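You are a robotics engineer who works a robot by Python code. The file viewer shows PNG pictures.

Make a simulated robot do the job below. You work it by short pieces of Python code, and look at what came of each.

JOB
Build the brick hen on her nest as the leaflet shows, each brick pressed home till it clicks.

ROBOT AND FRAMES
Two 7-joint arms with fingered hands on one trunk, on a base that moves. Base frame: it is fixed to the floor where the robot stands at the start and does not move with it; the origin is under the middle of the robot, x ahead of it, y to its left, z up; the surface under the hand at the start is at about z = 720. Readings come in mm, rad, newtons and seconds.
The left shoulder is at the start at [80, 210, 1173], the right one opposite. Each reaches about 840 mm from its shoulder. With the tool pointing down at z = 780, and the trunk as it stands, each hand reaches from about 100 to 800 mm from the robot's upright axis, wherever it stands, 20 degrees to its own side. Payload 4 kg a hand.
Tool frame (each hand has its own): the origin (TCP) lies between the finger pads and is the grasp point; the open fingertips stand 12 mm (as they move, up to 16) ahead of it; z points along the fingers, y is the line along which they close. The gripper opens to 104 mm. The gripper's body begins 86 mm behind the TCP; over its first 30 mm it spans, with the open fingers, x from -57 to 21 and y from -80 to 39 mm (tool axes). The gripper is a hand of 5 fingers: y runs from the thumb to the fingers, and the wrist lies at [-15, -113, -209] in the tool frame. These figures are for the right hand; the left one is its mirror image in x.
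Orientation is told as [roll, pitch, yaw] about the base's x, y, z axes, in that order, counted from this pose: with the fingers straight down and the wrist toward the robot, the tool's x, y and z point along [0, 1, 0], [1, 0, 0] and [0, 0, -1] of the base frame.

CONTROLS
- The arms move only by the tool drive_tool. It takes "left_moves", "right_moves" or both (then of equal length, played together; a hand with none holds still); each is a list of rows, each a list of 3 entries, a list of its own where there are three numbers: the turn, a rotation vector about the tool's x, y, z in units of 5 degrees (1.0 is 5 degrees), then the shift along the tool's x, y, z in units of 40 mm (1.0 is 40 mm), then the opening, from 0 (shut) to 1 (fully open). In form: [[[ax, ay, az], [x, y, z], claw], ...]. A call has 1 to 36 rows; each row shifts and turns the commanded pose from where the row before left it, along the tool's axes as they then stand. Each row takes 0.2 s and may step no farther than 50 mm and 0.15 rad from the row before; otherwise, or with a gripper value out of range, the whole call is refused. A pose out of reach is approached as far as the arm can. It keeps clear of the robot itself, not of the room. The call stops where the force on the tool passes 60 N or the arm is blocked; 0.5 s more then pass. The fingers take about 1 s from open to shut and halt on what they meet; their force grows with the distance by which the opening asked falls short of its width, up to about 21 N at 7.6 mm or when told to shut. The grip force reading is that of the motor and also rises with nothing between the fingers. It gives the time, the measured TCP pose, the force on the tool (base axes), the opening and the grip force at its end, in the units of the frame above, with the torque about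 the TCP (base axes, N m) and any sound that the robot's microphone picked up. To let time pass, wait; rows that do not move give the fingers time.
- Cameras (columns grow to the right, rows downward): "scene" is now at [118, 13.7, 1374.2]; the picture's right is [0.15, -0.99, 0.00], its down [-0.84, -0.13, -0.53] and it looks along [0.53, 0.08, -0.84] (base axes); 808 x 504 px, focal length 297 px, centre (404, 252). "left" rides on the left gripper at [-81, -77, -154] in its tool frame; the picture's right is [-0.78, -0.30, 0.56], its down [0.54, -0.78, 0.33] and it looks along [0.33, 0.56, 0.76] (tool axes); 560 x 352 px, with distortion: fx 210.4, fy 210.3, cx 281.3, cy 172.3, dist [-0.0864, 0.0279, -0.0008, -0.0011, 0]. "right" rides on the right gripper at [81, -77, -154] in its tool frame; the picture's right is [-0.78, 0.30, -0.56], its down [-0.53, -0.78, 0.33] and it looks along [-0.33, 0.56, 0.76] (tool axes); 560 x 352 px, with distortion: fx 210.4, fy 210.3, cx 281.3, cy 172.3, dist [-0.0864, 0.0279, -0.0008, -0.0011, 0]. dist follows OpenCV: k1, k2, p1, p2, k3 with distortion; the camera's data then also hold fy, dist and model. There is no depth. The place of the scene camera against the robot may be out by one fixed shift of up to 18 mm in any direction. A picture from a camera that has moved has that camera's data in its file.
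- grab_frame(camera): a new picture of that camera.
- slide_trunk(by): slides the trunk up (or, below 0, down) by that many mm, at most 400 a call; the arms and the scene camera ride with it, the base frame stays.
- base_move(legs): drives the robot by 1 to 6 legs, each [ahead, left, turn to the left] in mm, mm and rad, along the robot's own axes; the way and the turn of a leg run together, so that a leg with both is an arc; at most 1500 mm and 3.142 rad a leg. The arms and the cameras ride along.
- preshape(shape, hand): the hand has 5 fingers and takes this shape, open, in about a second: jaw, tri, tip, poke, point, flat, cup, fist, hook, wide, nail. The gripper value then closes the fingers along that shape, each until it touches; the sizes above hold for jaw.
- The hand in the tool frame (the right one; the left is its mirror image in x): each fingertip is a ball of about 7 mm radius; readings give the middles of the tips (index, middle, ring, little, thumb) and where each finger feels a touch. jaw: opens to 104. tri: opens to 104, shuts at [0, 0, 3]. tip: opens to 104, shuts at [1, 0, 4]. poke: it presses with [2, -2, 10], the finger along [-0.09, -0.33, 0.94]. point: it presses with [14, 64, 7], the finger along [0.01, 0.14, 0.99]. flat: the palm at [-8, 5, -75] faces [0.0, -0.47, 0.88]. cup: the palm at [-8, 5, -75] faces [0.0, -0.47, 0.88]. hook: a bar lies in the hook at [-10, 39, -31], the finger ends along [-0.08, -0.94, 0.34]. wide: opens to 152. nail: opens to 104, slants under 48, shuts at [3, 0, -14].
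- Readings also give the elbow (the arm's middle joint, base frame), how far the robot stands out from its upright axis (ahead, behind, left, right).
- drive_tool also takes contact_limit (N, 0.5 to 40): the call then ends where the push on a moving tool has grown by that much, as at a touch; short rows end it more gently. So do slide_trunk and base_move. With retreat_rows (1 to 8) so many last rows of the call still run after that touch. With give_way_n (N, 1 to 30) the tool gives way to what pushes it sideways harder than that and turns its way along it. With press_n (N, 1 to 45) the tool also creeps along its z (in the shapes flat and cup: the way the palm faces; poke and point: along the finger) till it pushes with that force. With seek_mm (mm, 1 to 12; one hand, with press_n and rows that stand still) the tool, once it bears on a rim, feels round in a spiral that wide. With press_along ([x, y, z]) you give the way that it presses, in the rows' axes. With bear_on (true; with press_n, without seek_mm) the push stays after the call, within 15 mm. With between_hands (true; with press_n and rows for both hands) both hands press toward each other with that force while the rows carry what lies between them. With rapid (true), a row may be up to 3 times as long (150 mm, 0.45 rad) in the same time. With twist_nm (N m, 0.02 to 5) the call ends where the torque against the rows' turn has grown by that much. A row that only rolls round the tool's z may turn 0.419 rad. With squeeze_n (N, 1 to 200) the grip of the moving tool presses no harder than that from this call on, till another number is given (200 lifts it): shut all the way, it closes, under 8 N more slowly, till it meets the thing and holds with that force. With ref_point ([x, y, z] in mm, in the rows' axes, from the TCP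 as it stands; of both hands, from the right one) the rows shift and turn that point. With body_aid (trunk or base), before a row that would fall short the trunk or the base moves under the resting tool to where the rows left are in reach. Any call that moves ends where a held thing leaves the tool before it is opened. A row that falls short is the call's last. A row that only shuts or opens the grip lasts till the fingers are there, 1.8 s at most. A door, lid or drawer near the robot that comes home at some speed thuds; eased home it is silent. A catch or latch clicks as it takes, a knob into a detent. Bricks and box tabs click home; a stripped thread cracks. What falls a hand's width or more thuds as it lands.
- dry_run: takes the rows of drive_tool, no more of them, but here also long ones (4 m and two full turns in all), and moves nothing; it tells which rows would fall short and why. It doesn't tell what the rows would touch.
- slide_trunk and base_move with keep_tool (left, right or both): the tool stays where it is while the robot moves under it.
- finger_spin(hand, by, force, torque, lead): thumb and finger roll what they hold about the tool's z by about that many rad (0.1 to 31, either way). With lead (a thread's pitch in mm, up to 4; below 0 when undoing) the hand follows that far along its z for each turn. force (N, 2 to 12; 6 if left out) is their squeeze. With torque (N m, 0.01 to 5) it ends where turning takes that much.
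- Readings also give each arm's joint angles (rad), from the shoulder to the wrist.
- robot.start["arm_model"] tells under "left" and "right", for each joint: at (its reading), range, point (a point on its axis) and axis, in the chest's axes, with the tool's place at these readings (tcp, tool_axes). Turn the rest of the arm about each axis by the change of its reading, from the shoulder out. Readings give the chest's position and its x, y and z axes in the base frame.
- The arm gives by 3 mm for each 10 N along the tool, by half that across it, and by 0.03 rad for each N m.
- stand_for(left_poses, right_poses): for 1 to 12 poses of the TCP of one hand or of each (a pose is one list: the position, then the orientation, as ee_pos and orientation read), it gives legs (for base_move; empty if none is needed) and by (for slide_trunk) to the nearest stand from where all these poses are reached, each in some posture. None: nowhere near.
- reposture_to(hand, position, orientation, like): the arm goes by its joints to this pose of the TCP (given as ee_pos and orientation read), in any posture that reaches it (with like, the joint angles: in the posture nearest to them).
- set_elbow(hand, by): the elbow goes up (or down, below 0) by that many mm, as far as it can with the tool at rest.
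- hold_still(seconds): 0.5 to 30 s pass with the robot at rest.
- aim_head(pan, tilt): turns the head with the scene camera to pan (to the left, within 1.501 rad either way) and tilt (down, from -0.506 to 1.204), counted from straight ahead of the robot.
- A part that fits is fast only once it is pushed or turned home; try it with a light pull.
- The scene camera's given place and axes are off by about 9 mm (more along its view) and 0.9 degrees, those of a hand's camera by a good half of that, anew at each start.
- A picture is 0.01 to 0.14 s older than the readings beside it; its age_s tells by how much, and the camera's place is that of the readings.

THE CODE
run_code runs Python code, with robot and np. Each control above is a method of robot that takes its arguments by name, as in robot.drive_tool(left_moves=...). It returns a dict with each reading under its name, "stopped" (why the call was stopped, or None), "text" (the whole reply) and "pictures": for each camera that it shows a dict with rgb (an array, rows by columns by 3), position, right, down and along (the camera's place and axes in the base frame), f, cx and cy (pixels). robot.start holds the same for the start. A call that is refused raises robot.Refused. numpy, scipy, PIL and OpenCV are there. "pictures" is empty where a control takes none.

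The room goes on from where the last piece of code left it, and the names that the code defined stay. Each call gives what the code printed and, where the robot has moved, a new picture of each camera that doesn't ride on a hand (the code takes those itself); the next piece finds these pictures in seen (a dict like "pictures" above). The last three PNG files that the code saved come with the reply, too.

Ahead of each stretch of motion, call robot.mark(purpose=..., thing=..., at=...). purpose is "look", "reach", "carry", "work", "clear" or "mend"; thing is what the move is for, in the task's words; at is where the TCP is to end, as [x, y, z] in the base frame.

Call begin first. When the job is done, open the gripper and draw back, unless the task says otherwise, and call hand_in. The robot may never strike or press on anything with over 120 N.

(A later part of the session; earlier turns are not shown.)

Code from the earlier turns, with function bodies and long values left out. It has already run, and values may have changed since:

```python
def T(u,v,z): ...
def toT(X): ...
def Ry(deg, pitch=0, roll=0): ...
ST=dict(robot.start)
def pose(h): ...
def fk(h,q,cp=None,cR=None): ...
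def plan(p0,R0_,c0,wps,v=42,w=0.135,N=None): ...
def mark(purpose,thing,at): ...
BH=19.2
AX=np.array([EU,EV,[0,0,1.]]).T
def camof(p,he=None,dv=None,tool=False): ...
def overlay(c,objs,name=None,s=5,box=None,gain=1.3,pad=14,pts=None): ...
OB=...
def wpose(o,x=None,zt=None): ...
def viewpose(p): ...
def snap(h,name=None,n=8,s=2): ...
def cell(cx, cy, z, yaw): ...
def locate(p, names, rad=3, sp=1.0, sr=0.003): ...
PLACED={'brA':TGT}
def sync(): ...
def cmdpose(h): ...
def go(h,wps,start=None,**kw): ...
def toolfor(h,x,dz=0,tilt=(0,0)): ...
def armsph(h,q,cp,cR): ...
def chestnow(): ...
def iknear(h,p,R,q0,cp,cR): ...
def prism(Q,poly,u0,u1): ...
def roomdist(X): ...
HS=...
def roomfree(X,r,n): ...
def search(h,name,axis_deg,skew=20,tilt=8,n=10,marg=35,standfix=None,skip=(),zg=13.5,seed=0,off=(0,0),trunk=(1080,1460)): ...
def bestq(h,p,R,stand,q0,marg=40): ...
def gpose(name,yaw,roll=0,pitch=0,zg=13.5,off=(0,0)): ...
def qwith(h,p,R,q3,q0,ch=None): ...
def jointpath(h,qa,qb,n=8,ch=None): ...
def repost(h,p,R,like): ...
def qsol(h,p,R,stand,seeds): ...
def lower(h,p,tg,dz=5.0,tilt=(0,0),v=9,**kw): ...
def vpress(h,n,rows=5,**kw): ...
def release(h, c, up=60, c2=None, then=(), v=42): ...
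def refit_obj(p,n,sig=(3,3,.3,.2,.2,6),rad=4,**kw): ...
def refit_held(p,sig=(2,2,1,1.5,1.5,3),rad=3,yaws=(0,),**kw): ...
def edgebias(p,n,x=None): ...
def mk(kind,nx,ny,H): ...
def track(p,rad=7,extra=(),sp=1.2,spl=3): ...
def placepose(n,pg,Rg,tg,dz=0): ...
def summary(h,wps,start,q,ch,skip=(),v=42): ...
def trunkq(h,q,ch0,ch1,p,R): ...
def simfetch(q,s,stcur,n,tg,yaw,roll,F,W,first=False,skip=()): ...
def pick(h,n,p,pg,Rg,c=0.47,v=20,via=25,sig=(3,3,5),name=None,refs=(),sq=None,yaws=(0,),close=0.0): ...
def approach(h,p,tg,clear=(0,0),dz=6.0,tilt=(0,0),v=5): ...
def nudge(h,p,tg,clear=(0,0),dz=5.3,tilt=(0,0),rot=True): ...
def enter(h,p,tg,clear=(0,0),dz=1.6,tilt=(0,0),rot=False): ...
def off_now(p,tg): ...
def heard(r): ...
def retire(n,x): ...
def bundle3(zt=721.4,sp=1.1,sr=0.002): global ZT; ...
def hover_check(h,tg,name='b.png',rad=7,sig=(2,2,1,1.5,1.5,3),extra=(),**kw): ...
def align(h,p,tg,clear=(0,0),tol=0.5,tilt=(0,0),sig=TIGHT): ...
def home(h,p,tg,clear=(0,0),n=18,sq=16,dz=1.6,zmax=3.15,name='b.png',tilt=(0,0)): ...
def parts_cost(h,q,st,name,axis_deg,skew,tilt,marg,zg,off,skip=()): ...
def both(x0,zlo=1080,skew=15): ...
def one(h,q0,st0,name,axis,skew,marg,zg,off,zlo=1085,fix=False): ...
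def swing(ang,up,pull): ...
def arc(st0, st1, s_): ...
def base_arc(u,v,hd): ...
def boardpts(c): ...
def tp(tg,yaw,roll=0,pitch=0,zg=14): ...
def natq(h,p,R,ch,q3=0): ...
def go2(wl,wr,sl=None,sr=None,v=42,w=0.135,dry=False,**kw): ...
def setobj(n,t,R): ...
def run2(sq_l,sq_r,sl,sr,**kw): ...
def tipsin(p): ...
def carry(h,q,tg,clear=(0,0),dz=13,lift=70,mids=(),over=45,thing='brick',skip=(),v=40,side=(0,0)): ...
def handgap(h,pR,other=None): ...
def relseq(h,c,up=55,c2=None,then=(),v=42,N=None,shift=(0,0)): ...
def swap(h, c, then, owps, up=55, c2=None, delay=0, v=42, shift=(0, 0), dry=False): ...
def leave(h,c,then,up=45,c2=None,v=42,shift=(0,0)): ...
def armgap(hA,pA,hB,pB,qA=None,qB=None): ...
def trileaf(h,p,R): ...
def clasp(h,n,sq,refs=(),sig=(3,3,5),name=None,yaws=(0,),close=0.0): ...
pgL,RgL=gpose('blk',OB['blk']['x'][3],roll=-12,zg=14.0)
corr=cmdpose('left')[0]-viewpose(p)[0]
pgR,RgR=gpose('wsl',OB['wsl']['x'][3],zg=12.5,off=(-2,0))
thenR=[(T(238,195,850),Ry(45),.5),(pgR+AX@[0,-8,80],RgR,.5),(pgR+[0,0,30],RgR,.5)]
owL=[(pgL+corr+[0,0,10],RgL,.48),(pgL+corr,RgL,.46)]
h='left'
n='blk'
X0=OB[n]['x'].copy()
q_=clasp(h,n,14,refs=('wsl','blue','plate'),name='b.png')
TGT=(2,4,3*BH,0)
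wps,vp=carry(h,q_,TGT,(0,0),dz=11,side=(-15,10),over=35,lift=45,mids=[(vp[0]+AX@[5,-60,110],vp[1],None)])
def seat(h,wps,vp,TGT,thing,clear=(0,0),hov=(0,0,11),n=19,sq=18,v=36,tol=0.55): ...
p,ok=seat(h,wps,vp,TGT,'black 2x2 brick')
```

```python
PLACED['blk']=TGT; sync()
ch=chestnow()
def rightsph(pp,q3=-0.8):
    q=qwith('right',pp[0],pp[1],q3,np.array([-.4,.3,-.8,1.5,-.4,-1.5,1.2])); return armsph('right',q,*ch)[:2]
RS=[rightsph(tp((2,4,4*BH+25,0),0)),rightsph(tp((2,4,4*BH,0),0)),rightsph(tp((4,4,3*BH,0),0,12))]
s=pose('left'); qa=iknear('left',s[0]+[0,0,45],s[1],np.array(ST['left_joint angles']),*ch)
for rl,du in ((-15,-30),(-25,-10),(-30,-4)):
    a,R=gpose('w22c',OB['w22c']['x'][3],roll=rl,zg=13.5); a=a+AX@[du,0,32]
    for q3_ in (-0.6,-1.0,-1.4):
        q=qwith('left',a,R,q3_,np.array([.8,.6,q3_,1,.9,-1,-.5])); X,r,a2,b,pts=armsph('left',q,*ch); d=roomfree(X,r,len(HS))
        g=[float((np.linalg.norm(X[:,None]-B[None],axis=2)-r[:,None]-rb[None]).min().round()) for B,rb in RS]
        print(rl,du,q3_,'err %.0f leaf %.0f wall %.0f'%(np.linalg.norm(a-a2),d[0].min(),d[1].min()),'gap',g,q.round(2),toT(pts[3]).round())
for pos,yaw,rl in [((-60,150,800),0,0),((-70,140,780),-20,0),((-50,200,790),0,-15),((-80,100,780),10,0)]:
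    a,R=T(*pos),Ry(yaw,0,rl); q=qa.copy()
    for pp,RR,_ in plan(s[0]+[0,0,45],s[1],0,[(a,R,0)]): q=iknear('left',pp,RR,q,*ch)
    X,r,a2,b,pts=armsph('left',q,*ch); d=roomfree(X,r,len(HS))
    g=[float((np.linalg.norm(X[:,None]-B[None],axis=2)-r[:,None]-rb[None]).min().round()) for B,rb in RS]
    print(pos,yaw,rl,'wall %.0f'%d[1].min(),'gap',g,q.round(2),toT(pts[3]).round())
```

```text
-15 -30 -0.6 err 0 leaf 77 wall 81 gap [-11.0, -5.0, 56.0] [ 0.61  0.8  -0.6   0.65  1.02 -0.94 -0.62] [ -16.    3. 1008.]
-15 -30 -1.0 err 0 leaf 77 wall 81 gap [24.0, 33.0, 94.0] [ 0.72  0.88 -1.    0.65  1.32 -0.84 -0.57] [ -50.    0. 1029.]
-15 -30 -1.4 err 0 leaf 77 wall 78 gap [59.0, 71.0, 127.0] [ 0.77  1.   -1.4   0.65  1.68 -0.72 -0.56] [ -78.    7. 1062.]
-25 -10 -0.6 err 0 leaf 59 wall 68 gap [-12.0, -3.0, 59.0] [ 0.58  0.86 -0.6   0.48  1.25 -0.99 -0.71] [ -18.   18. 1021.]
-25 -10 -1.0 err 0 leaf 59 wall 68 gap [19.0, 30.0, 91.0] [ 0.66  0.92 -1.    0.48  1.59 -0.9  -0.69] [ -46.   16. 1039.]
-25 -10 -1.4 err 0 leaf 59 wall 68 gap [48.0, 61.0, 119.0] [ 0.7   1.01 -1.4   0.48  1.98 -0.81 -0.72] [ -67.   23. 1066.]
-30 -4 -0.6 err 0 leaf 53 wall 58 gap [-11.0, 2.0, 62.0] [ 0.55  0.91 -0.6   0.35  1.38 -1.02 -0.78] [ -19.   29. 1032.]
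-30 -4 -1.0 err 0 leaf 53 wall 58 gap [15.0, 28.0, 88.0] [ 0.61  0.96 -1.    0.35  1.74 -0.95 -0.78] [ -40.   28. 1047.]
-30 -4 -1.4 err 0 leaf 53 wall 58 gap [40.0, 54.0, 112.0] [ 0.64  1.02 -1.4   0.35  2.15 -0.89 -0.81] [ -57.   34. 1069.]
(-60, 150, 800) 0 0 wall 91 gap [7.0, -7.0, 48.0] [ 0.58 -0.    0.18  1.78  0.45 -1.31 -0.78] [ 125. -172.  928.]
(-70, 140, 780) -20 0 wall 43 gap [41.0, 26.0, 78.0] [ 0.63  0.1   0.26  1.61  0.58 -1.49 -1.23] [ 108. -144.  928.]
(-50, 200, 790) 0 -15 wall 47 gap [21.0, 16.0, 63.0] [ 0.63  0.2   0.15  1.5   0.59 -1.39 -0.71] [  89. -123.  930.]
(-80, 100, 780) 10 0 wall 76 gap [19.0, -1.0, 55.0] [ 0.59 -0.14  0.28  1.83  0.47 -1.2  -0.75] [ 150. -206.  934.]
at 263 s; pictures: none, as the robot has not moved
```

```python
aL,RL_=gpose('w22c',OB['w22c']['x'][3],roll=-15,zg=13.5); aL=aL+AX@[-22,0,36]
qL=qwith('left',aL,RL_,-1.4,np.array([.8,.6,-1.4,1,.9,-1,-.5]))
lift=T(70,150,850); Rl=Ry(-4,0,-13); qa=np.array(ST['left_joint angles'])
for pp,RR,_ in plan(s[0],s[1],0,[(s[0]+[0,0,40],s[1],0),(lift,Rl,0)]): qa=iknear('left',pp,RR,qa,*ch)
jointpath('left',qa,qL,8)
p=snap('right'); locate(p,['w22a','plate','w23b','w22d','rsl'],rad=4,sp=1.5); refit_obj(p,'wsl',rad=4)
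overlay(camof(p),[(OB['wsl']['m'],wpose(OB['wsl']))],'b.png',s=8,pad=35,gain=1.0)
pgR,RgR=gpose('wsl',OB['wsl']['x'][3],zg=12.8,off=(-2,0)); corr=cmdpose('right')[0]-viewpose(p)[0]; print('corr',corr@AX)
owR=[(pgR+corr+[0,0,10],RgR,.48),(pgR+corr,RgR,.46)]
swap('left',0.44,[(lift,Rl,.5)],owR,up=40,delay=3,dry=True)
```

```text
0.12 [119. 212. 860.] hand 114 arm 297 wall 179 brick 64 el [ 112. -166.  927.]
  0.25 [163. 258. 868.] hand 82 arm 247 wall 195 brick 104 el [  88. -132.  929.]
  0.38 [196. 290. 869.] hand 53 arm 203 wall 209 brick 112 el [  61. -100.  937.]
  0.50 [212. 314. 859.] hand 23 arm 166 wall 188 brick 102 el [ 32. -71. 951.]
  0.62 [206. 333. 838.] hand -8 arm 136 wall 159 brick 92 el [  3. -46. 971.]
  0.75 [173. 353. 812.] hand -24 arm 118 wall 130 brick 97 el [-26. -24. 996.]
  0.88 [108. 372. 786.] hand -22 arm 123 wall 102 brick 60 el [ -54.   -7. 1027.]
  1.00 [ 13. 390. 774.] hand 69 arm 161 wall 77 brick 19 el [ -79.    6. 1062.]
{'w22a': 4, 'plate': 28, 'w23b': 6, 'w22d': 4, 'rsl': 0}
{'w22a': 4, 'plate': 28, 'w23b': 6, 'w22d': 4, 'rsl': 0}
  located: n 42 med 0.12 dv [-0.6 -0.9  0.4] [ 0.05  0.01 -0.1 ]
  fit: studs 2 med 0.05 edges 128 med 0.20 d [0.2 0.  0.1] [ 0.  -0.1  0.2] sd [0.18 0.19 0.29] [0.19 0.19 0.67]
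   wsl [238.2 252.4   0.   90.9] was [238.2 252.2   0.   90.7]
corr [-0.73819034  1.7375582  -0.33224139]
    err 0 leaf 158 wall 167 brick 107 body -1 lim 0.47(j4) step 0.13 q [ 0.48 -0.1   0.02  2.01  0.5  -1.45 -0.44] el [ 134. -200.  931.]
    err 0 leaf 29 wall 394 brick 12 body 140 lim 0.74(j4) step 0.15 q [-0.09  0.71 -0.75  0.77  1.09 -1.06 -1.21] el [527.  30. 991.]
  rows 8 gap between arms 71
at 263 s; pictures: scene, b.png
```

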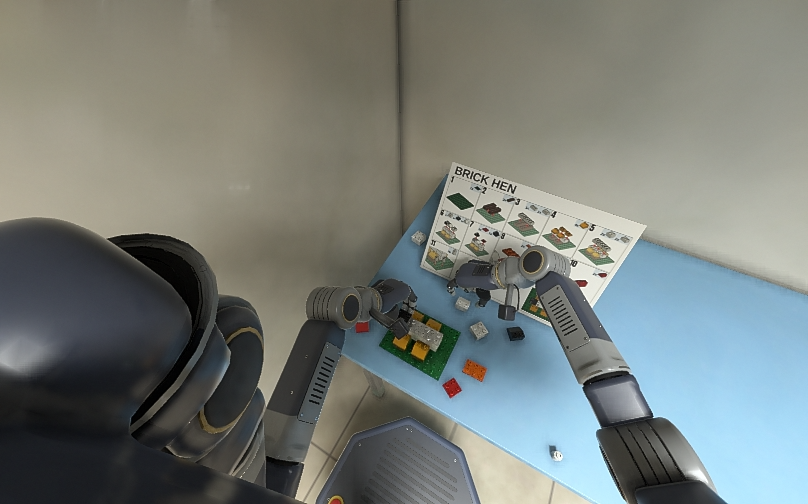

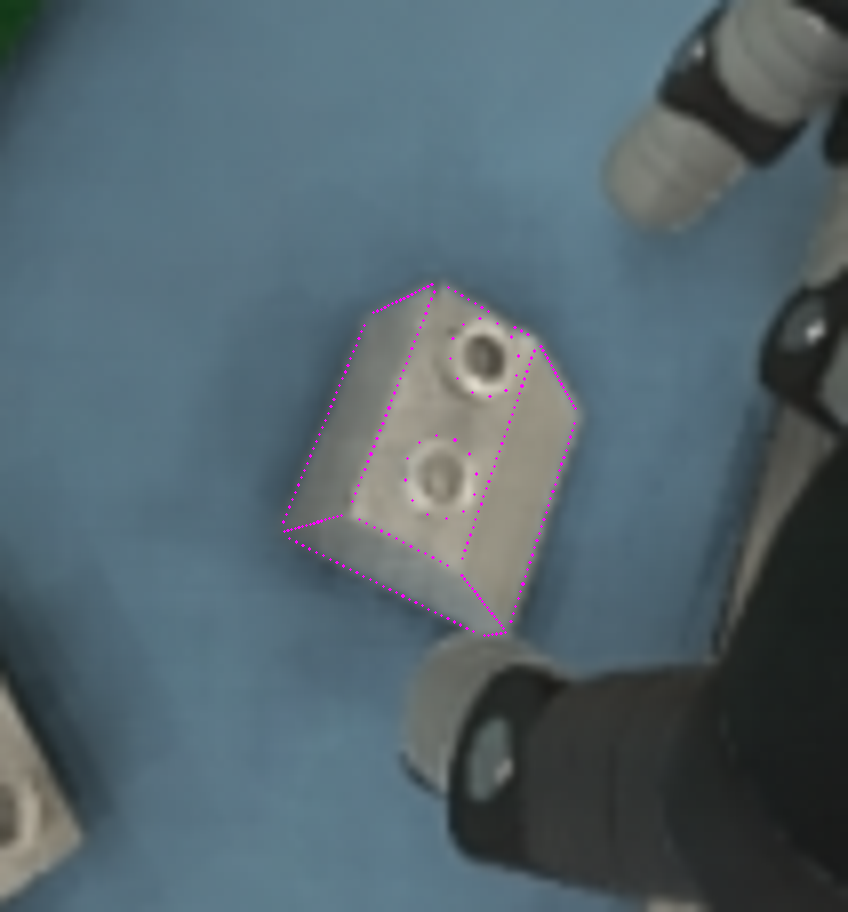

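```python
for mid,yw,rl in [((-30,300,830),-10,-15),((-35,360,810),-12,-15),((-20,390,800),-12,-15)]:
    qa=np.array(ST['left_joint angles'])
    for pp,RR,_ in plan(s[0],s[1],0,[(s[0]+[0,0,40],s[1],0),(T(50,170,850),Rl,0),(T(*mid),Ry(yw,0,rl),0)]): qa=iknear('left',pp,RR,qa,*ch)
    print(mid,qa.round(2),toT(fk('left',qa)[2][3]).round())
    for du in (0,-20):
        qL=qwith('left',aL+AX@[du,0,8],RL_,-1.35,np.array([.8,.6,-1.4,1,.9,-1,-.5])); jointpath('left',qa,qL,5); print()
```

```text
(-30, 300, 830) [ 0.54  0.52  0.04  1.22  0.59 -1.41 -0.66] [ 43. -44. 958.]
  0.20 [ 17. 350. 848.] hand 48 arm 219 wall 80 brick 95 el [ 19. -30. 972.]
  0.40 [ 54. 378. 851.] hand 16 arm 181 wall 106 brick 93 el [ -6. -18. 989.]
  0.60 [ 70. 391. 837.] hand 8 arm 157 wall 119 brick 79 el [ -31.   -9. 1009.]
  0.80 [ 57. 393. 811.] hand 24 arm 149 wall 100 brick 54 el [ -56.   -2. 1032.]
  1.00 [ 13. 390. 782.] hand 68 arm 164 wall 77 brick 27 el [ -79.    2. 1058.]

  0.20 [ 18. 350. 848.] hand 47 arm 219 wall 79 brick 94 el [ 18. -29. 972.]
  0.40 [ 54. 378. 849.] hand 15 arm 182 wall 102 brick 91 el [ -7. -17. 990.]
  0.60 [ 66. 390. 834.] hand 11 arm 160 wall 111 brick 76 el [ -33.   -7. 1011.]
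  0.80 [ 47. 393. 809.] hand 35 arm 157 wall 98 brick 51 el [ -58.   -0. 1036.]
  1.00 [ -7. 390. 782.] hand 88 arm 179 wall 69 brick 35 el [ -82.    4. 1063.]

(-35, 360, 810) [ 0.5   0.72  0.02  0.85  0.61 -1.25 -0.75] [ 23.   3. 989.]
  0.20 [-11. 391. 829.] hand 83 arm 201 wall 62 brick 79 el [   2.    5. 1000.]
  0.40 [ 11. 408. 836.] hand 64 arm 180 wall 81 brick 78 el [ -18.    7. 1012.]
  0.60 [ 25. 412. 828.] hand 53 arm 165 wall 93 brick 70 el [ -39.    6. 1026.]
  0.80 [ 27. 406. 809.] hand 53 arm 159 wall 96 brick 51 el [ -60.    5. 1042.]
  1.00 [ 13. 390. 782.] hand 68 arm 164 wall 77 brick 27 el [ -79.    2. 1058.]

  0.20 [-10. 391. 828.] hand 82 arm 202 wall 61 brick 78 el [   2.    6. 1001.]
  0.40 [ 11. 407. 834.] hand 64 arm 182 wall 76 brick 76 el [ -20.    8. 1014.]
  0.60 [ 21. 410. 826.] hand 58 arm 170 wall 85 brick 67 el [ -41.    8. 1029.]
  0.80 [ 16. 404. 807.] hand 65 arm 168 wall 83 brick 50 el [ -62.    7. 1045.]
  1.00 [ -7. 390. 782.] hand 88 arm 179 wall 69 brick 35 el [ -82.    4. 1063.]

(-20, 390, 800) [ 0.45  0.8   0.01  0.68  0.62 -1.15 -0.75] [  22.   24. 1005.]
  0.20 [-11. 413. 820.] hand 89 arm 184 wall 67 brick 71 el [   2.   22. 1013.]
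  0.40 [  1. 424. 829.] hand 77 arm 174 wall 78 brick 75 el [ -19.   19. 1023.]
  0.60 [ 11. 423. 825.] hand 67 arm 165 wall 87 brick 68 el [ -40.   15. 1033.]
  0.80 [ 16. 412. 808.] hand 63 arm 161 wall 92 brick 51 el [ -60.    9. 1045.]
  1.00 [ 13. 390. 782.] hand 68 arm 164 wall 77 brick 27 el [ -79.    2. 1058.]

  0.20 [-10. 412. 820.] hand 88 arm 185 wall 65 brick 69 el [1.000e+00 2.300e+01 1.014e+03]
  0.40 [  0. 422. 827.] hand 78 arm 176 wall 74 brick 73 el [ -21.   20. 1024.]
  0.60 [  6. 422. 823.] hand 73 arm 170 wall 79 brick 67 el [ -42.   16. 1036.]
  0.80 [  5. 411. 807.] hand 75 arm 171 wall 78 brick 52 el [ -62.   11. 1049.]
  1.00 [ -7. 390. 782.] hand 88 arm 179 wall 69 brick 35 el [ -82.    4. 1063.]
at 263 s; pictures: none, as the robot has not moved
```

```python
mark('reach','white slope',pgR)
swap('left',0.44,[(T(40,170,850),Rl,.5),(T(-33,355,812),Ry(-12,0,-15),.5)],owR,up=40,delay=6)
h='right'; n='wsl'; X0=OB[n]['x'].copy()
q_=clasp(h,n,11,refs=('w22a','plate','w23b','w22d'),name='b.png'); retire(n,X0)
aL2=aL+AX@[0,0,4]; qL=qwith('left',aL2,RL_,-1.35,np.array([.8,.6,-1.4,1,.9,-1,-.5])); jointpath('left',np.array(ST['left_joint angles']),qL,5)
TGT=(4,4,3*BH,0); vp=viewpose(q_)
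wps,vp=carry(h,q_,TGT,(6,0),dz=11,side=(20,5),over=38,lift=40,mids=[(vp[0]+AX@[-5,-25,115],Ry(75),None)])
```

```text
err 0 leaf 83 wall 42 brick 83 body 1 lim 0.46(j4) step 0.23 q [ 0.5   0.7   0.02  0.89  0.61 -1.27 -0.74] el [ 25.  -2. 986.]
    err 0 leaf 29 wall 394 brick 12 body 140 lim 0.74(j4) step 0.15 q [-0.09  0.71 -0.75  0.77  1.09 -1.06 -1.21] el [527.  30. 991.]
  rows 13 gap between arms 71
t 266.0 stopped None left T [-35.2 355.4 811.7] ori [-14.9    0.11 -11.81] F [0.0, 0.7, -0.3] M [0.01, 0.03, 0.01] w 51.1 gf 0.1 elbow [ 31.  -2. 986.] q [ 0.48  0.68  0.06  0.93  0.58 -1.28 -0.73]
   > left joints allow a turn about the tool's z of: [0.698, -2.269]
   > right joints allow a turn about the tool's z of: [2.793, -0.524]
t 266.0 stopped None right T [236.9 252.  736.4] ori [ 0.29 -0.11 90.74] F [-0.7, -0.3, 0.0] M [-0.03, -0.01, 0.01] w 49.4 gf 0.0 elbow [531.  26. 988.] q [-0.07  0.69 -0.76  0.82  1.07 -1.06 -1.19]
   > left joints allow a turn about the tool's z of: [0.698, -2.269]
   > right joints allow a turn about the tool's z of: [2.793, -0.524]
t 267.7 stopped None right T [237.1 252.  736.6] ori [ 0.29 -0.11 90.74] F [0.2, 1.0, 0.3] M [0.01, -0.01, 0.0] w 28.5 gf 11.4 elbow [531.  26. 988.] q [-0.07  0.69 -0.76  0.82  1.07 -1.06 -1.19]
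   > right_touch: [[0.1, 13.4, 4.4], -, -, -, [0.5, -17.2, 3.3]]
   > right joints allow a turn about the tool's z of: [2.793, -0.524]
   tips [[0.0, 19.3, 4.3], [-7.8, -2.5, -53.0], [-25.4, -6.5, -60.2], [-36.2, -6.6, -66.5], [-0.5, -22.1, 3.0]]
{'w22a': 4, 'plate': 27, 'w23b': 6, 'w22d': 4}
{'w22a': 4, 'plate': 27, 'w23b': 6, 'w22d': 4}
  located: n 41 med 0.11 dv [ 0.1 -0.4  0.3] [ 0.14  0.07 -0.23]
  fit: studs 1 med 0.06 edges 107 med 0.19 d [ 0.2 -0.6  0.2] [ 0.3 -0.6  1.3] sd [0.24 0.32 0.38] [0.56 0.45 0.68]
  held wsl in tool [-1.05 -1.67 15.27] world T [238.8 252.6 721.6] rpy [ 0.33 -0.63 92.2 ]
  tips in brick [[-0.3, 21.0, 10.9], [7.6, -0.9, 68.2], [-1.0, -20.4, 12.3]]
  0.20 [ -6. 388. 834.] hand 77 arm 201 wall 66 brick 81 el [  6.   3. 993.]
  0.40 [ 19. 407. 839.] hand 55 arm 177 wall 86 brick 80 el [ -16.    5. 1006.]
  0.60 [ 34. 412. 830.] hand 45 arm 161 wall 98 brick 71 el [ -39.    6. 1020.]
  0.80 [ 33. 406. 808.] hand 48 arm 155 wall 95 brick 50 el [ -61.    5. 1037.]
  1.00 [ 13. 390. 778.] hand 69 arm 162 wall 74 brick 23 el [ -82.    2. 1055.]
    err 0 leaf 40 wall 280 brick 25 body 87 lim 0.35(j6) step 0.24 q [-0.63  0.42 -0.71  1.43 -0.35 -1.59  1.32] el [473. -56. 949.]
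    brick clearance (np.float64(6.6998689965132545), 'blk', array([174., 117., 812.]))
at 268 s; pictures: scene, b.png
```

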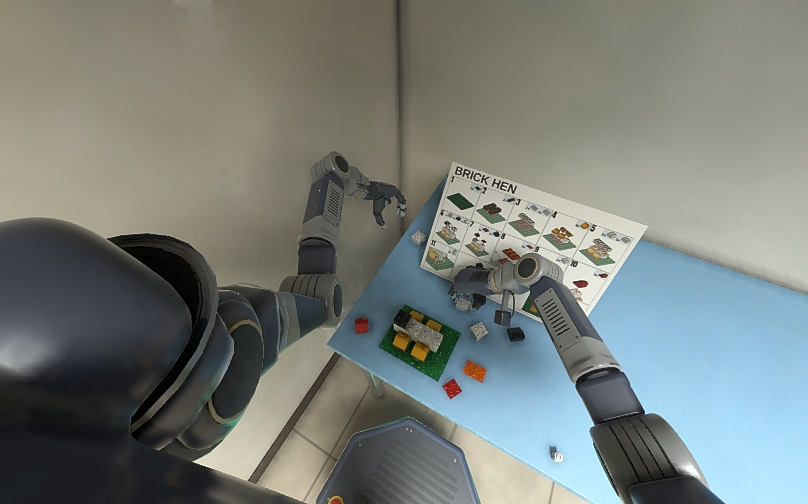

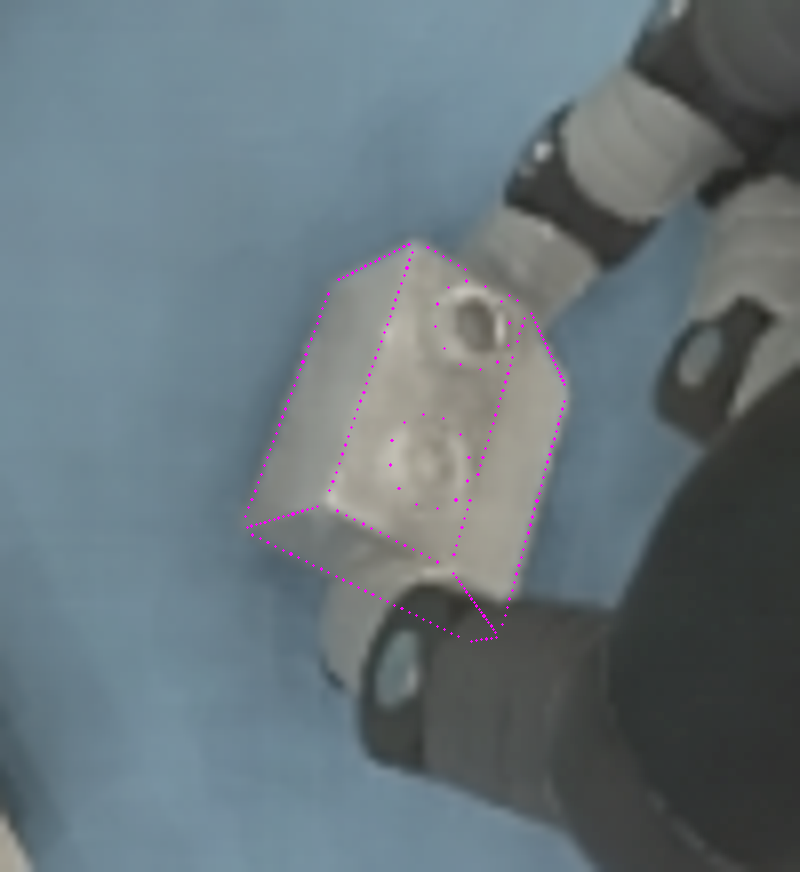

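```python
mark('clear','left arm',aL2)
repost('left',aL2,RL_,qL)
print(armgap('right',wps[-1][:2],'left',pose('left')))
p,ok=seat(h,wps,vp,TGT,'white slope',clear=(0.6,0),hov=(6,0,11),n=18,sq=16,v=40)
```

```text
t 271.4 stopped None left T [ 12.5 390.3 778. ] ori [-15.13  -0.11 -11.64] F [0.7, -0.9, -0.1] M [-0.04, 0.0, -0.01] w 51.1 gf 0.1 elbow [-8.200e+01 -1.000e+00  1.057e+03] q [ 0.81  0.97 -1.35  0.75  1.54 -0.74 -0.46]
   > right_touch: [[0.3, 14.9, 3.8], -, -, -, [-0.4, -17.0, 3.7]]
(np.float64(107.0), (np.int64(18), np.int64(32)))
t 275.0 stopped None right T [174.4 118.8 811.1] ori [ 0.57  0.06 -1.67] F [-0.5, 0.0, 0.9] M [0.02, 0.04, -0.01] w 27.6 gf 11.1 elbow [477. -47. 954.] q [-0.57  0.44 -0.8   1.43 -0.32 -1.6   1.35]
   > right_touch: [[-0.2, 14.9, 4.3], -, -, -, [-0.5, -17.2, 3.0]]
   > right joints allow a turn about the tool's z of: [1.92, -4.014]
   err [ 0.6  1.4 -0.5] [-0.11 -0.19 -0.39]
  plate [ 1.8458e+02  1.1532e+02  0.0000e+00 -6.0000e-02] moved [-0.06 -0.26  0.32] {'plate': 24, 'y1': 2, 'y4': 1, 'blk': 4} med 0.07 dv [0.  0.  0.3] [-0.08 -0.06 -0.  ]
  fit: studs 2 med 0.08 edges 108 med 0.25 d [-0.3 -0.1  0.1] [ 0.   0.2 -1.3] sd [0.24 0.29 0.36] [0.51 0.44 0.58]
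  held wsl in tool [-0.74 -1.83 15.16] world T [175.  117.  796.2] rpy [ 0.05 -0.02 -1.32]
  OFF target (u,v,z) [ 6.41  1.64 10.87] rot [ 0.05 -0.02 -1.26]
  tips in brick [[-0.5, 21.2, 10.8], [8.6, 0.3, 72.7], [-0.2, -20.2, 12.2]]
t 276.1 stopped None right T [168.  116.2 806.5] ori [ 0.52  0.29 -0.3 ] F [0.7, 0.3, -0.1] M [-0.02, 0.01, -0.03] w 27.6 gf 11.5 elbow [477. -48. 952.] q [-0.58  0.45 -0.8   1.41 -0.31 -1.58  1.34]
   > right_touch: [[-0.8, 14.7, 3.7], -, -, -, [0.0, -16.2, 2.9]]
   > right joints allow a turn about the tool's z of: [1.92, -4.014]
   err [-0.6 -1.  -0. ] [ 0.11 -0.02 -0.11]
  plate [ 1.8369e+02  1.1498e+02  0.0000e+00 -4.0000e-02] moved [-0.9  -0.34  0.02] {'plate': 22, 'y1': 2, 'blk': 4} med 0.09 dv [ 0.1  0.1 -0.2] [ 0.01 -0.08  0.  ]
  fit: studs 2 med 0.15 edges 85 med 0.17 d [ 0.1 -0.   0. ] [-0.  -0.1 -0.3] sd [0.2  0.21 0.26] [0.4  0.39 0.52]
  held wsl in tool [-0.82 -1.85 15.13] world T [168.8 114.3 791.2] rpy [-0.13 -0.18 -0.21]
  OFF target (u,v,z) [ 1.1  -0.69  5.81] rot [-0.13 -0.18 -0.18]
  nudge [-0.86  0.69 -0.31] F [0.1, 0.4, 0.5]
  plate [184.02 114.62   0.    -0.34] moved [ 0.34 -0.37 -0.3 ] {'plate': 22, 'y1': 2, 'blk': 4} med 0.10 dv [-0.1  0.1 -0.4] [0.05 0.03 0.  ]
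  fit: studs 2 med 0.08 edges 75 med 0.19 d [ 0.1 -0.1  0. ] [-0.1 -0.2 -0. ] sd [0.2  0.22 0.26] [0.4  0.39 0.58]
  held wsl in tool [-0.88 -1.95 15.1 ] world T [168.  114.6 791.8] rpy [-0.29 -0.31 -0.53]
  OFF target (u,v,z) [ 0.02 -0.09  6.41] rot [-0.29 -0.31 -0.19]
t 277.3 stopped None right T [166.9 118.2 803.3] ori [ 0.57  0.23 -0.58] F [-1.6, -0.3, 3.8] M [0.0, 0.03, 0.0] w 27.4 gf 11.0 elbow [477. -42. 956.] q [-0.56  0.46 -0.83  1.4  -0.3  -1.57  1.36]
   > right_touch: [[-0.2, 14.4, 4.4], -, -, -, [0.2, -16.3, 2.6]]
   > right joints allow a turn about the tool's z of: [1.92, -3.665]
  plate [183.64 115.53   0.    -0.28] moved [-0.39  0.91  0.06] {'plate': 22, 'y1': 2, 'w23b': 1, 'blk': 4} med 0.07 dv [ 0.1 -0.1 -0.4] [ 0.01  0.   -0.  ]
  fit: studs 2 med 0.08 edges 73 med 0.18 d [ 0.3 -0.   0.2] [-0.1 -0.6  0.2] sd [0.25 0.25 0.34] [0.46 0.48 0.61]
  held wsl in tool [-1.17 -1.95 14.92] world T [167.9 116.1 788. ] rpy [-0.27 -0.8  -0.31]
  OFF target (u,v,z) [0.29 0.46 2.6 ] rot [-0.27 -0.79 -0.03]
t 278.5 stopped None right T [166.8 117.  798.4] ori [ 0.86 -0.11 -0.64] F [-3.8, -2.2, 18.5] M [0.04, 0.07, -0.06] w 28.1 gf 15.8 elbow [474. -43. 953.] q [-0.56  0.45 -0.83  1.38 -0.3  -1.55  1.37]
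   > right_touch: [[0.6, 14.5, 3.5], -, -, -, [0.2, -17.1, 2.2]]
   > right joints allow a turn about the tool's z of: [1.92, -3.491]
   > heard: click
   tips [[0.8, 17.9, 3.9], [-8.7, -1.7, -57.6], [-0.2, -22.1, 1.9]]
  plate [ 1.8361e+02  1.1458e+02  0.0000e+00 -1.5000e-01] moved [-0.02 -0.95  0.13] {'plate': 22, 'y1': 2, 'w23b': 1, 'blk': 4} med 0.08 dv [ 0.   0.2 -0.4] [-0.06 -0.13 -0.  ]
  fit: studs 2 med 0.09 edges 46 med 0.20 d [0.6 0.3 0.9] [0.5 0.  0.4] sd [0.72 0.79 1.23] [0.88 0.6  0.91]
  held wsl in tool [-1.79 -1.66 13.97] world T [168.4 115.5 784. ] rpy [ 0.5  -0.61  0.05]
  OFF target (u,v,z) [ 0.77  0.88 -1.34] rot [ 0.5  -0.61  0.2 ]
CLICK
  tips in brick [[-2.1, 19.7, 10.0], [8.6, 0.4, 71.4], [-1.6, -20.3, 12.3]]
at 279 s; pictures: scene, a.png, b.png
```

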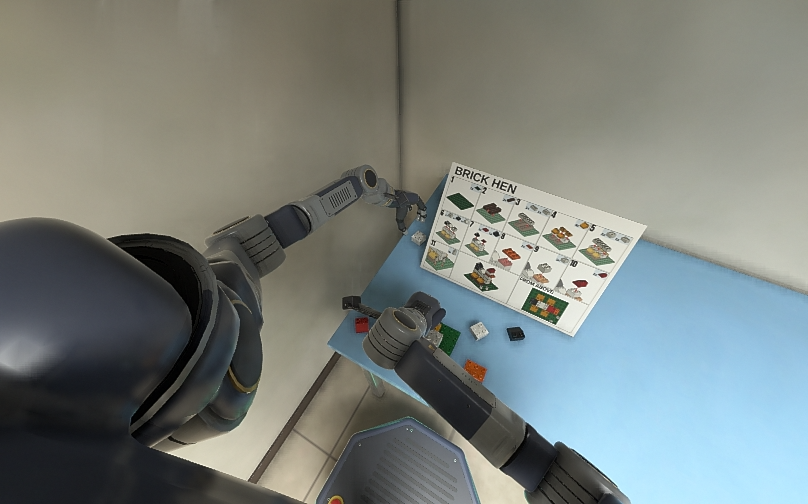

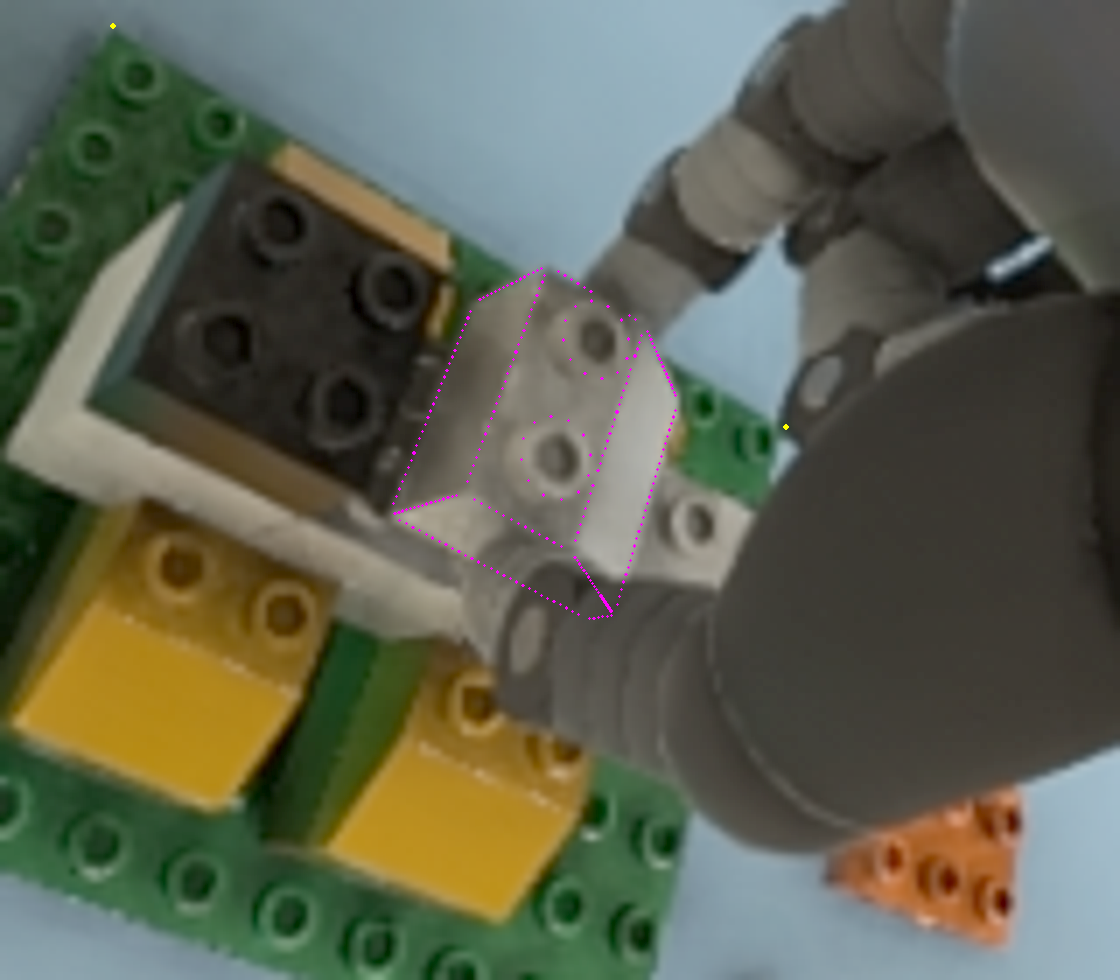

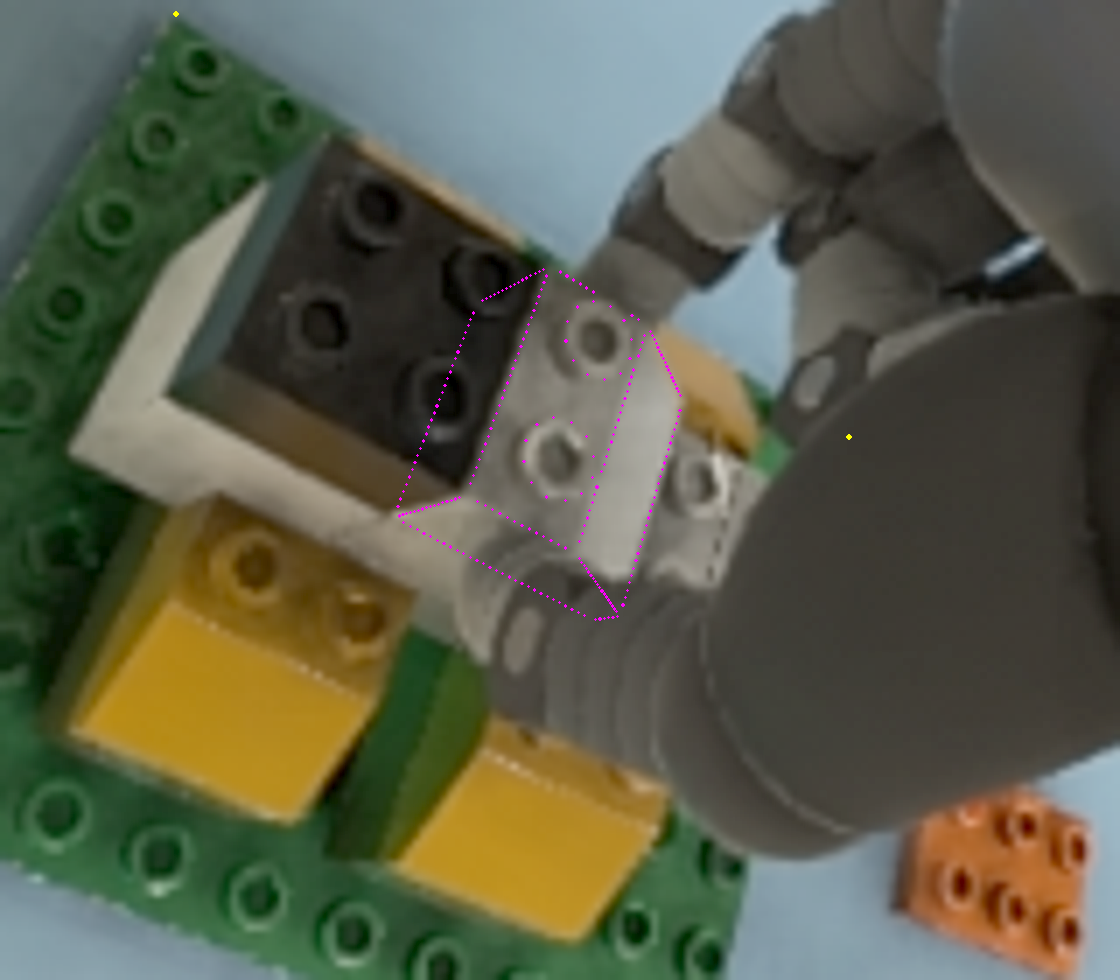

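```python
PLACED['wsl']=TGT; sync()
n='w22a'; pg,Rg=gpose(n,OB[n]['x'][3]+90,zg=13.5)
mark('reach','white 2x2 brick',pg)
leave('right',0.44,[(pg+AX@[-30,-25,125],Ry(40),.5),(pg+[0,0,65],Rg,.5),(pg+[0,0,26],Rg,.5)],up=42)
p=snap('right','a.png'); track(p,4); locate(p,['plate','bsl','orange','w22d','blk','wsl'],rad=4,sp=1.5); refit_obj(p,n,rad=4)
X0=OB[n]['x'].copy(); pg,Rg=gpose(n,OB[n]['x'][3]+90,zg=13.5)
q_=pick(h,n,p,pg,Rg,c=0.46,v=14,via=10,name='b.png',refs=('plate','w22d','orange'),sq=11); tipsin(q_); retire(n,X0)
TGT=(7,4,3*BH,-90)
wps,vp=carry(h,q_,TGT,(0,0),dz=11,side=(20,15),over=32,lift=90)
```

```text
err 0 leaf 81 wall 280 brick 29 body 92 lim 0.38(j6) step 0.28 q [ 0.22  0.22 -0.74  1.48  0.45 -1.06 -0.52] el [ 553. -107.  933.]
t 282.0 stopped None right T [300.5 201.6 763. ] ori [ 0.23 -0.29 55.39] F [-0.8, -0.1, 0.1] M [-0.01, -0.04, 0.05] w 51.1 gf 0.0 elbow [ 552. -109.  932.] q [ 0.21  0.2  -0.71  1.49  0.45 -1.07 -0.53]
   > right joints allow a turn about the tool's z of: [3.316, -2.618]
  plate [183.84 115.42   0.     0.38] moved [0.23 0.84 0.53] {'plate': 28, 'y1': 2, 'y4': 2, 'w23b': 2, 'w22d': 4, 'wsl': 2} med 0.09 dv [-0.  -0.1  1.1] [0.1  0.01 0.  ]
{'plate': 28, 'bsl': 2, 'orange': 6, 'w22d': 4, 'blk': 0, 'wsl': 2}
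{'plate': 28, 'bsl': 2, 'orange': 6, 'w22d': 4, 'blk': 0, 'wsl': 2}
  located: n 42 med 0.20 dv [-0.6  0.2  0.6] [0.04 0.03 0.19]
  fit: studs 4 med 0.11 edges 116 med 0.18 d [-0.1 -0.4  0. ] [ 0.   0.  -0.2] sd [0.17 0.18 0.29] [0.19 0.19 0.46]
   w22a [300.2 201.8   0.  -34.6] was [300.5 202.1   0.  -34.4]
t 283.3 stopped None right T [300.7 202.3 737.2] ori [-0.34  0.06 55.45] F [-1.0, 0.2, -0.2] M [-0.02, -0.01, 0.07] w 47.6 gf 0.1 elbow [ 551. -115.  931.] q [ 0.21  0.19 -0.71  1.42  0.45 -0.99 -0.56]
   > right joints allow a turn about the tool's z of: [3.316, -2.269]
t 285.0 stopped None right T [300.4 202.2 736.7] ori [-0.34  0.06 55.45] F [-0.1, 0.2, -0.1] M [0.0, 0.02, 0.0] w 27.4 gf 10.7 elbow [ 551. -115.  931.] q [ 0.2   0.19 -0.71  1.42  0.44 -0.99 -0.56]
   > right_touch: [[0.7, 15.5, 3.5], -, -, -, [-0.3, -17.2, 3.2]]
   > right joints allow a turn about the tool's z of: [3.316, -2.269]
   tips [[0.3, 18.9, 3.7], [-9.4, -4.4, -51.7], [-24.1, -7.7, -59.1], [-35.9, -7.9, -65.8], [-0.7, -21.5, 3.1]]
{'plate': 27, 'w22d': 4, 'orange': 6}
{'plate': 27, 'w22d': 4, 'orange': 6}
  located: n 37 med 0.19 dv [-0.5 -0.2  0.5] [-0.06  0.12  0.09]
  fit: studs 4 med 0.31 edges 80 med 0.24 d [ 1.9 -0.3  0.2] [-0.2  0.4  0.6] sd [0.29 0.29 0.37] [0.53 0.54 0.55]
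  held w22a in tool [ 0.42 -2.23 15.6 ] world T [301.6 200.5 721.6] rpy [ -0.15   0.36 -34.01]
  tips in brick [[-21.2, 0.2, 11.8], [1.8, 9.4, 67.4], [19.2, 0.9, 12.6]]
    err 0 leaf 79 wall 322 brick 33 body 87 lim 0.40(j6) step 0.22 q [-0.46  0.3  -0.77  1.57 -0.39 -1.57  1.19] el [506. -78. 939.]
    brick clearance (np.float64(7.250000000000135), 'w22d', array([216., 118., 812.]))
at 285 s; pictures: scene, a.png, b.png
```

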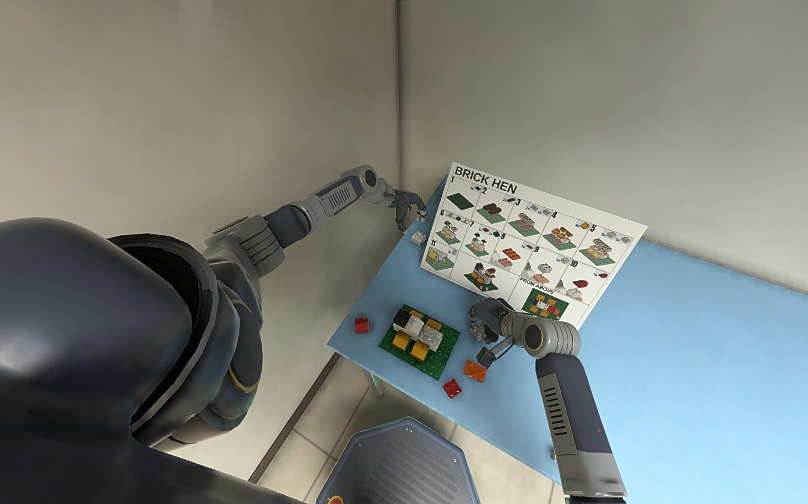

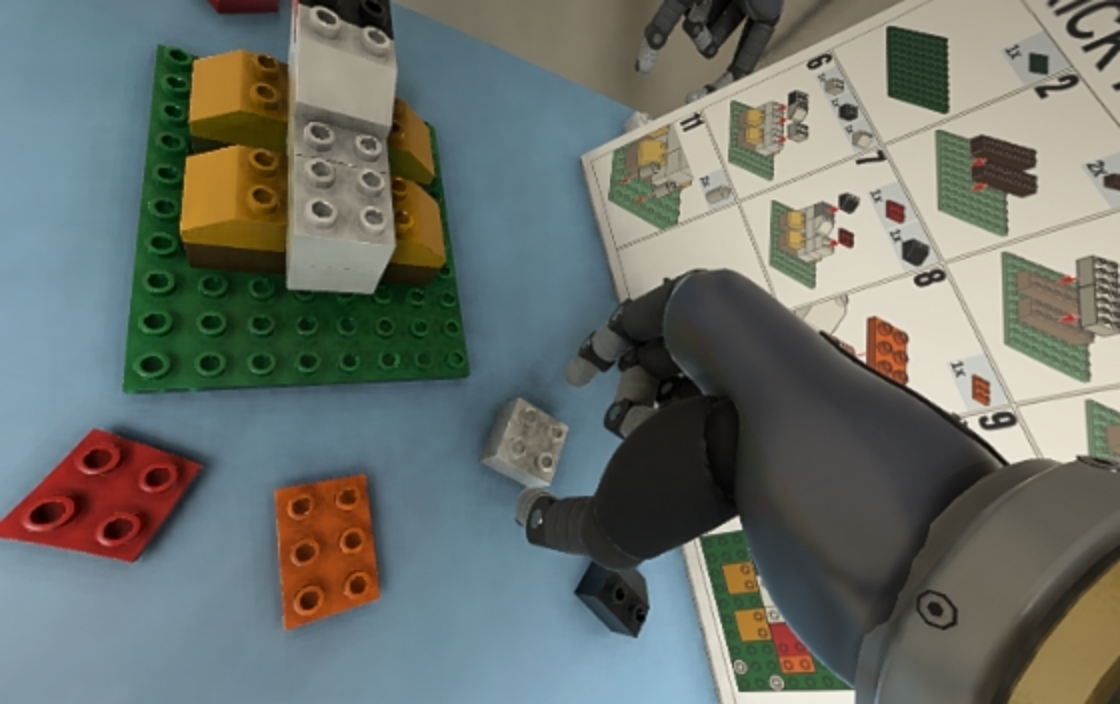

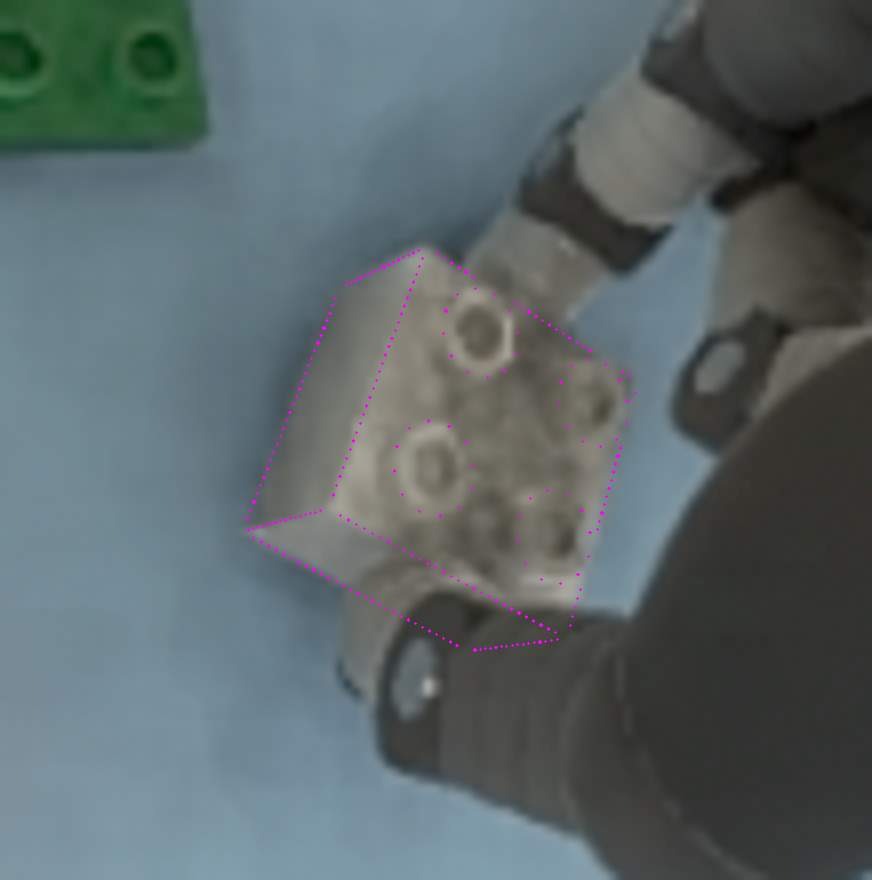

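```python
p,ok=seat(h,wps,vp,TGT,'white 2x2 brick',n=18,sq=16,v=38)
```

```text
t 287.8 stopped None right T [217.  118.4 813.3] ori [-0.46  0.29 -0.24] F [-0.6, 0.8, 0.0] M [-0.04, -0.01, -0.01] w 27.3 gf 11.4 elbow [513. -70. 942.] q [-0.4   0.33 -0.86  1.57 -0.36 -1.59  1.22]
   > right_touch: [[1.3, 15.1, 3.7], -, -, -, [0.1, -16.1, 2.9]]
   > right joints allow a turn about the tool's z of: [0.873, -4.189]
   err [0.8 0.4 1.4] [-0.06 -0.08  0.17]
  plate [184.21 115.29   0.     0.3 ] moved [ 0.37 -0.13 -0.08] {'plate': 19, 'y1': 2, 'y4': 2, 'w23b': 2, 'blk': 4, 'wsl': 2} med 0.13 dv [-0.1  0.  -1.3] [ 0.09 -0.06  0.  ]
  fit: studs 4 med 0.22 edges 78 med 0.18 d [-0.  -0.6  0. ] [-0.6 -0.6  0.1] sd [0.27 0.25 0.35] [0.49 0.55 0.5 ]
  held w22a in tool [ 1.05 -2.22 15.55] world T [216.  116.1 796.5] rpy [ -0.45  -0.47 -89.73]
  OFF target (u,v,z) [-0.21  0.68 11.11] rot [-0.47  0.45 -0.03]
  tips in brick [[-21.1, 0.7, 12.0], [0.2, 8.9, 74.9], [19.4, 1.4, 12.4]]
t 288.7 stopped None right T [215.9 118.2 806.8] ori [-0.97  0.23 -0.18] F [-0.1, 0.3, 0.1] M [-0.01, -0.02, 0.02] w 27.3 gf 11.3 elbow [509. -71. 938.] q [-0.4   0.32 -0.87  1.56 -0.37 -1.58  1.23]
   > right_touch: [[1.3, 14.9, 4.8], -, -, -, [0.2, -17.1, 2.7]]
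   > right joints allow a turn about the tool's z of: [0.873, -4.189]
   err [-1.1  0.6 -0.1] [ 0.5  -0.01 -0.04]
  plate [183.4 116.    0.    0.4] moved [-0.81  0.7   0.1 ] {'plate': 19, 'y1': 2, 'y4': 2, 'w23b': 2, 'blk': 4, 'wsl': 2} med 0.12 dv [ 0.1 -0.1  0.1] [ 0.19 -0.07  0.  ]
  fit: studs 4 med 0.16 edges 81 med 0.14 d [ 0.  -0.1  0. ] [-0.2 -0.2 -0. ] sd [0.2  0.19 0.26] [0.38 0.44 0.43]
  held w22a in tool [ 1.12 -2.25 15.51] world T [215.2 115.8 791.4] rpy [ -0.15  -0.48 -89.72]
  OFF target (u,v,z) [-0.23 -0.4   6.  ] rot [-0.48  0.15 -0.11]
t 289.4 stopped None right T [217.6 118.2 806.4] ori [-0.92  0.11 -0.07] F [-2.3, 0.0, 6.3] M [0.03, 0.0, 0.01] w 27.4 gf 10.7 elbow [511. -74. 940.] q [-0.4   0.32 -0.87  1.56 -0.38 -1.57  1.23]
   > right_touch: [[1.5, 14.7, 3.7], -, -, -, [-0.2, -17.1, 3.1]]
   > right joints allow a turn about the tool's z of: [0.873, -4.189]
  plate [184.02 116.01   0.     0.39] moved [ 0.62  0.01 -0.  ] {'plate': 19, 'y1': 2, 'y4': 2, 'w23b': 2, 'blk': 4, 'wsl': 2} med 0.12 dv [-0.1 -0.  -1.5] [ 0.13  0.01 -0.  ]
  fit: studs 4 med 0.10 edges 82 med 0.14 d [0.  0.1 0.2] [-0.5  0.1  0. ] sd [0.25 0.22 0.33] [0.43 0.55 0.42]
  held w22a in tool [ 1.   -2.26 15.3 ] world T [216.7 115.9 789.6] rpy [ -0.76  -0.35 -89.55]
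  OFF target (u,v,z) [ 0.71 -0.3   4.25] rot [-0.36  0.76  0.05]
NOT ENTERED
  tips in brick [[-21.1, 0.5, 11.8], [0.3, 7.9, 74.8], [19.3, 1.2, 12.1]]
at 289 s; pictures: scene, a.png
```

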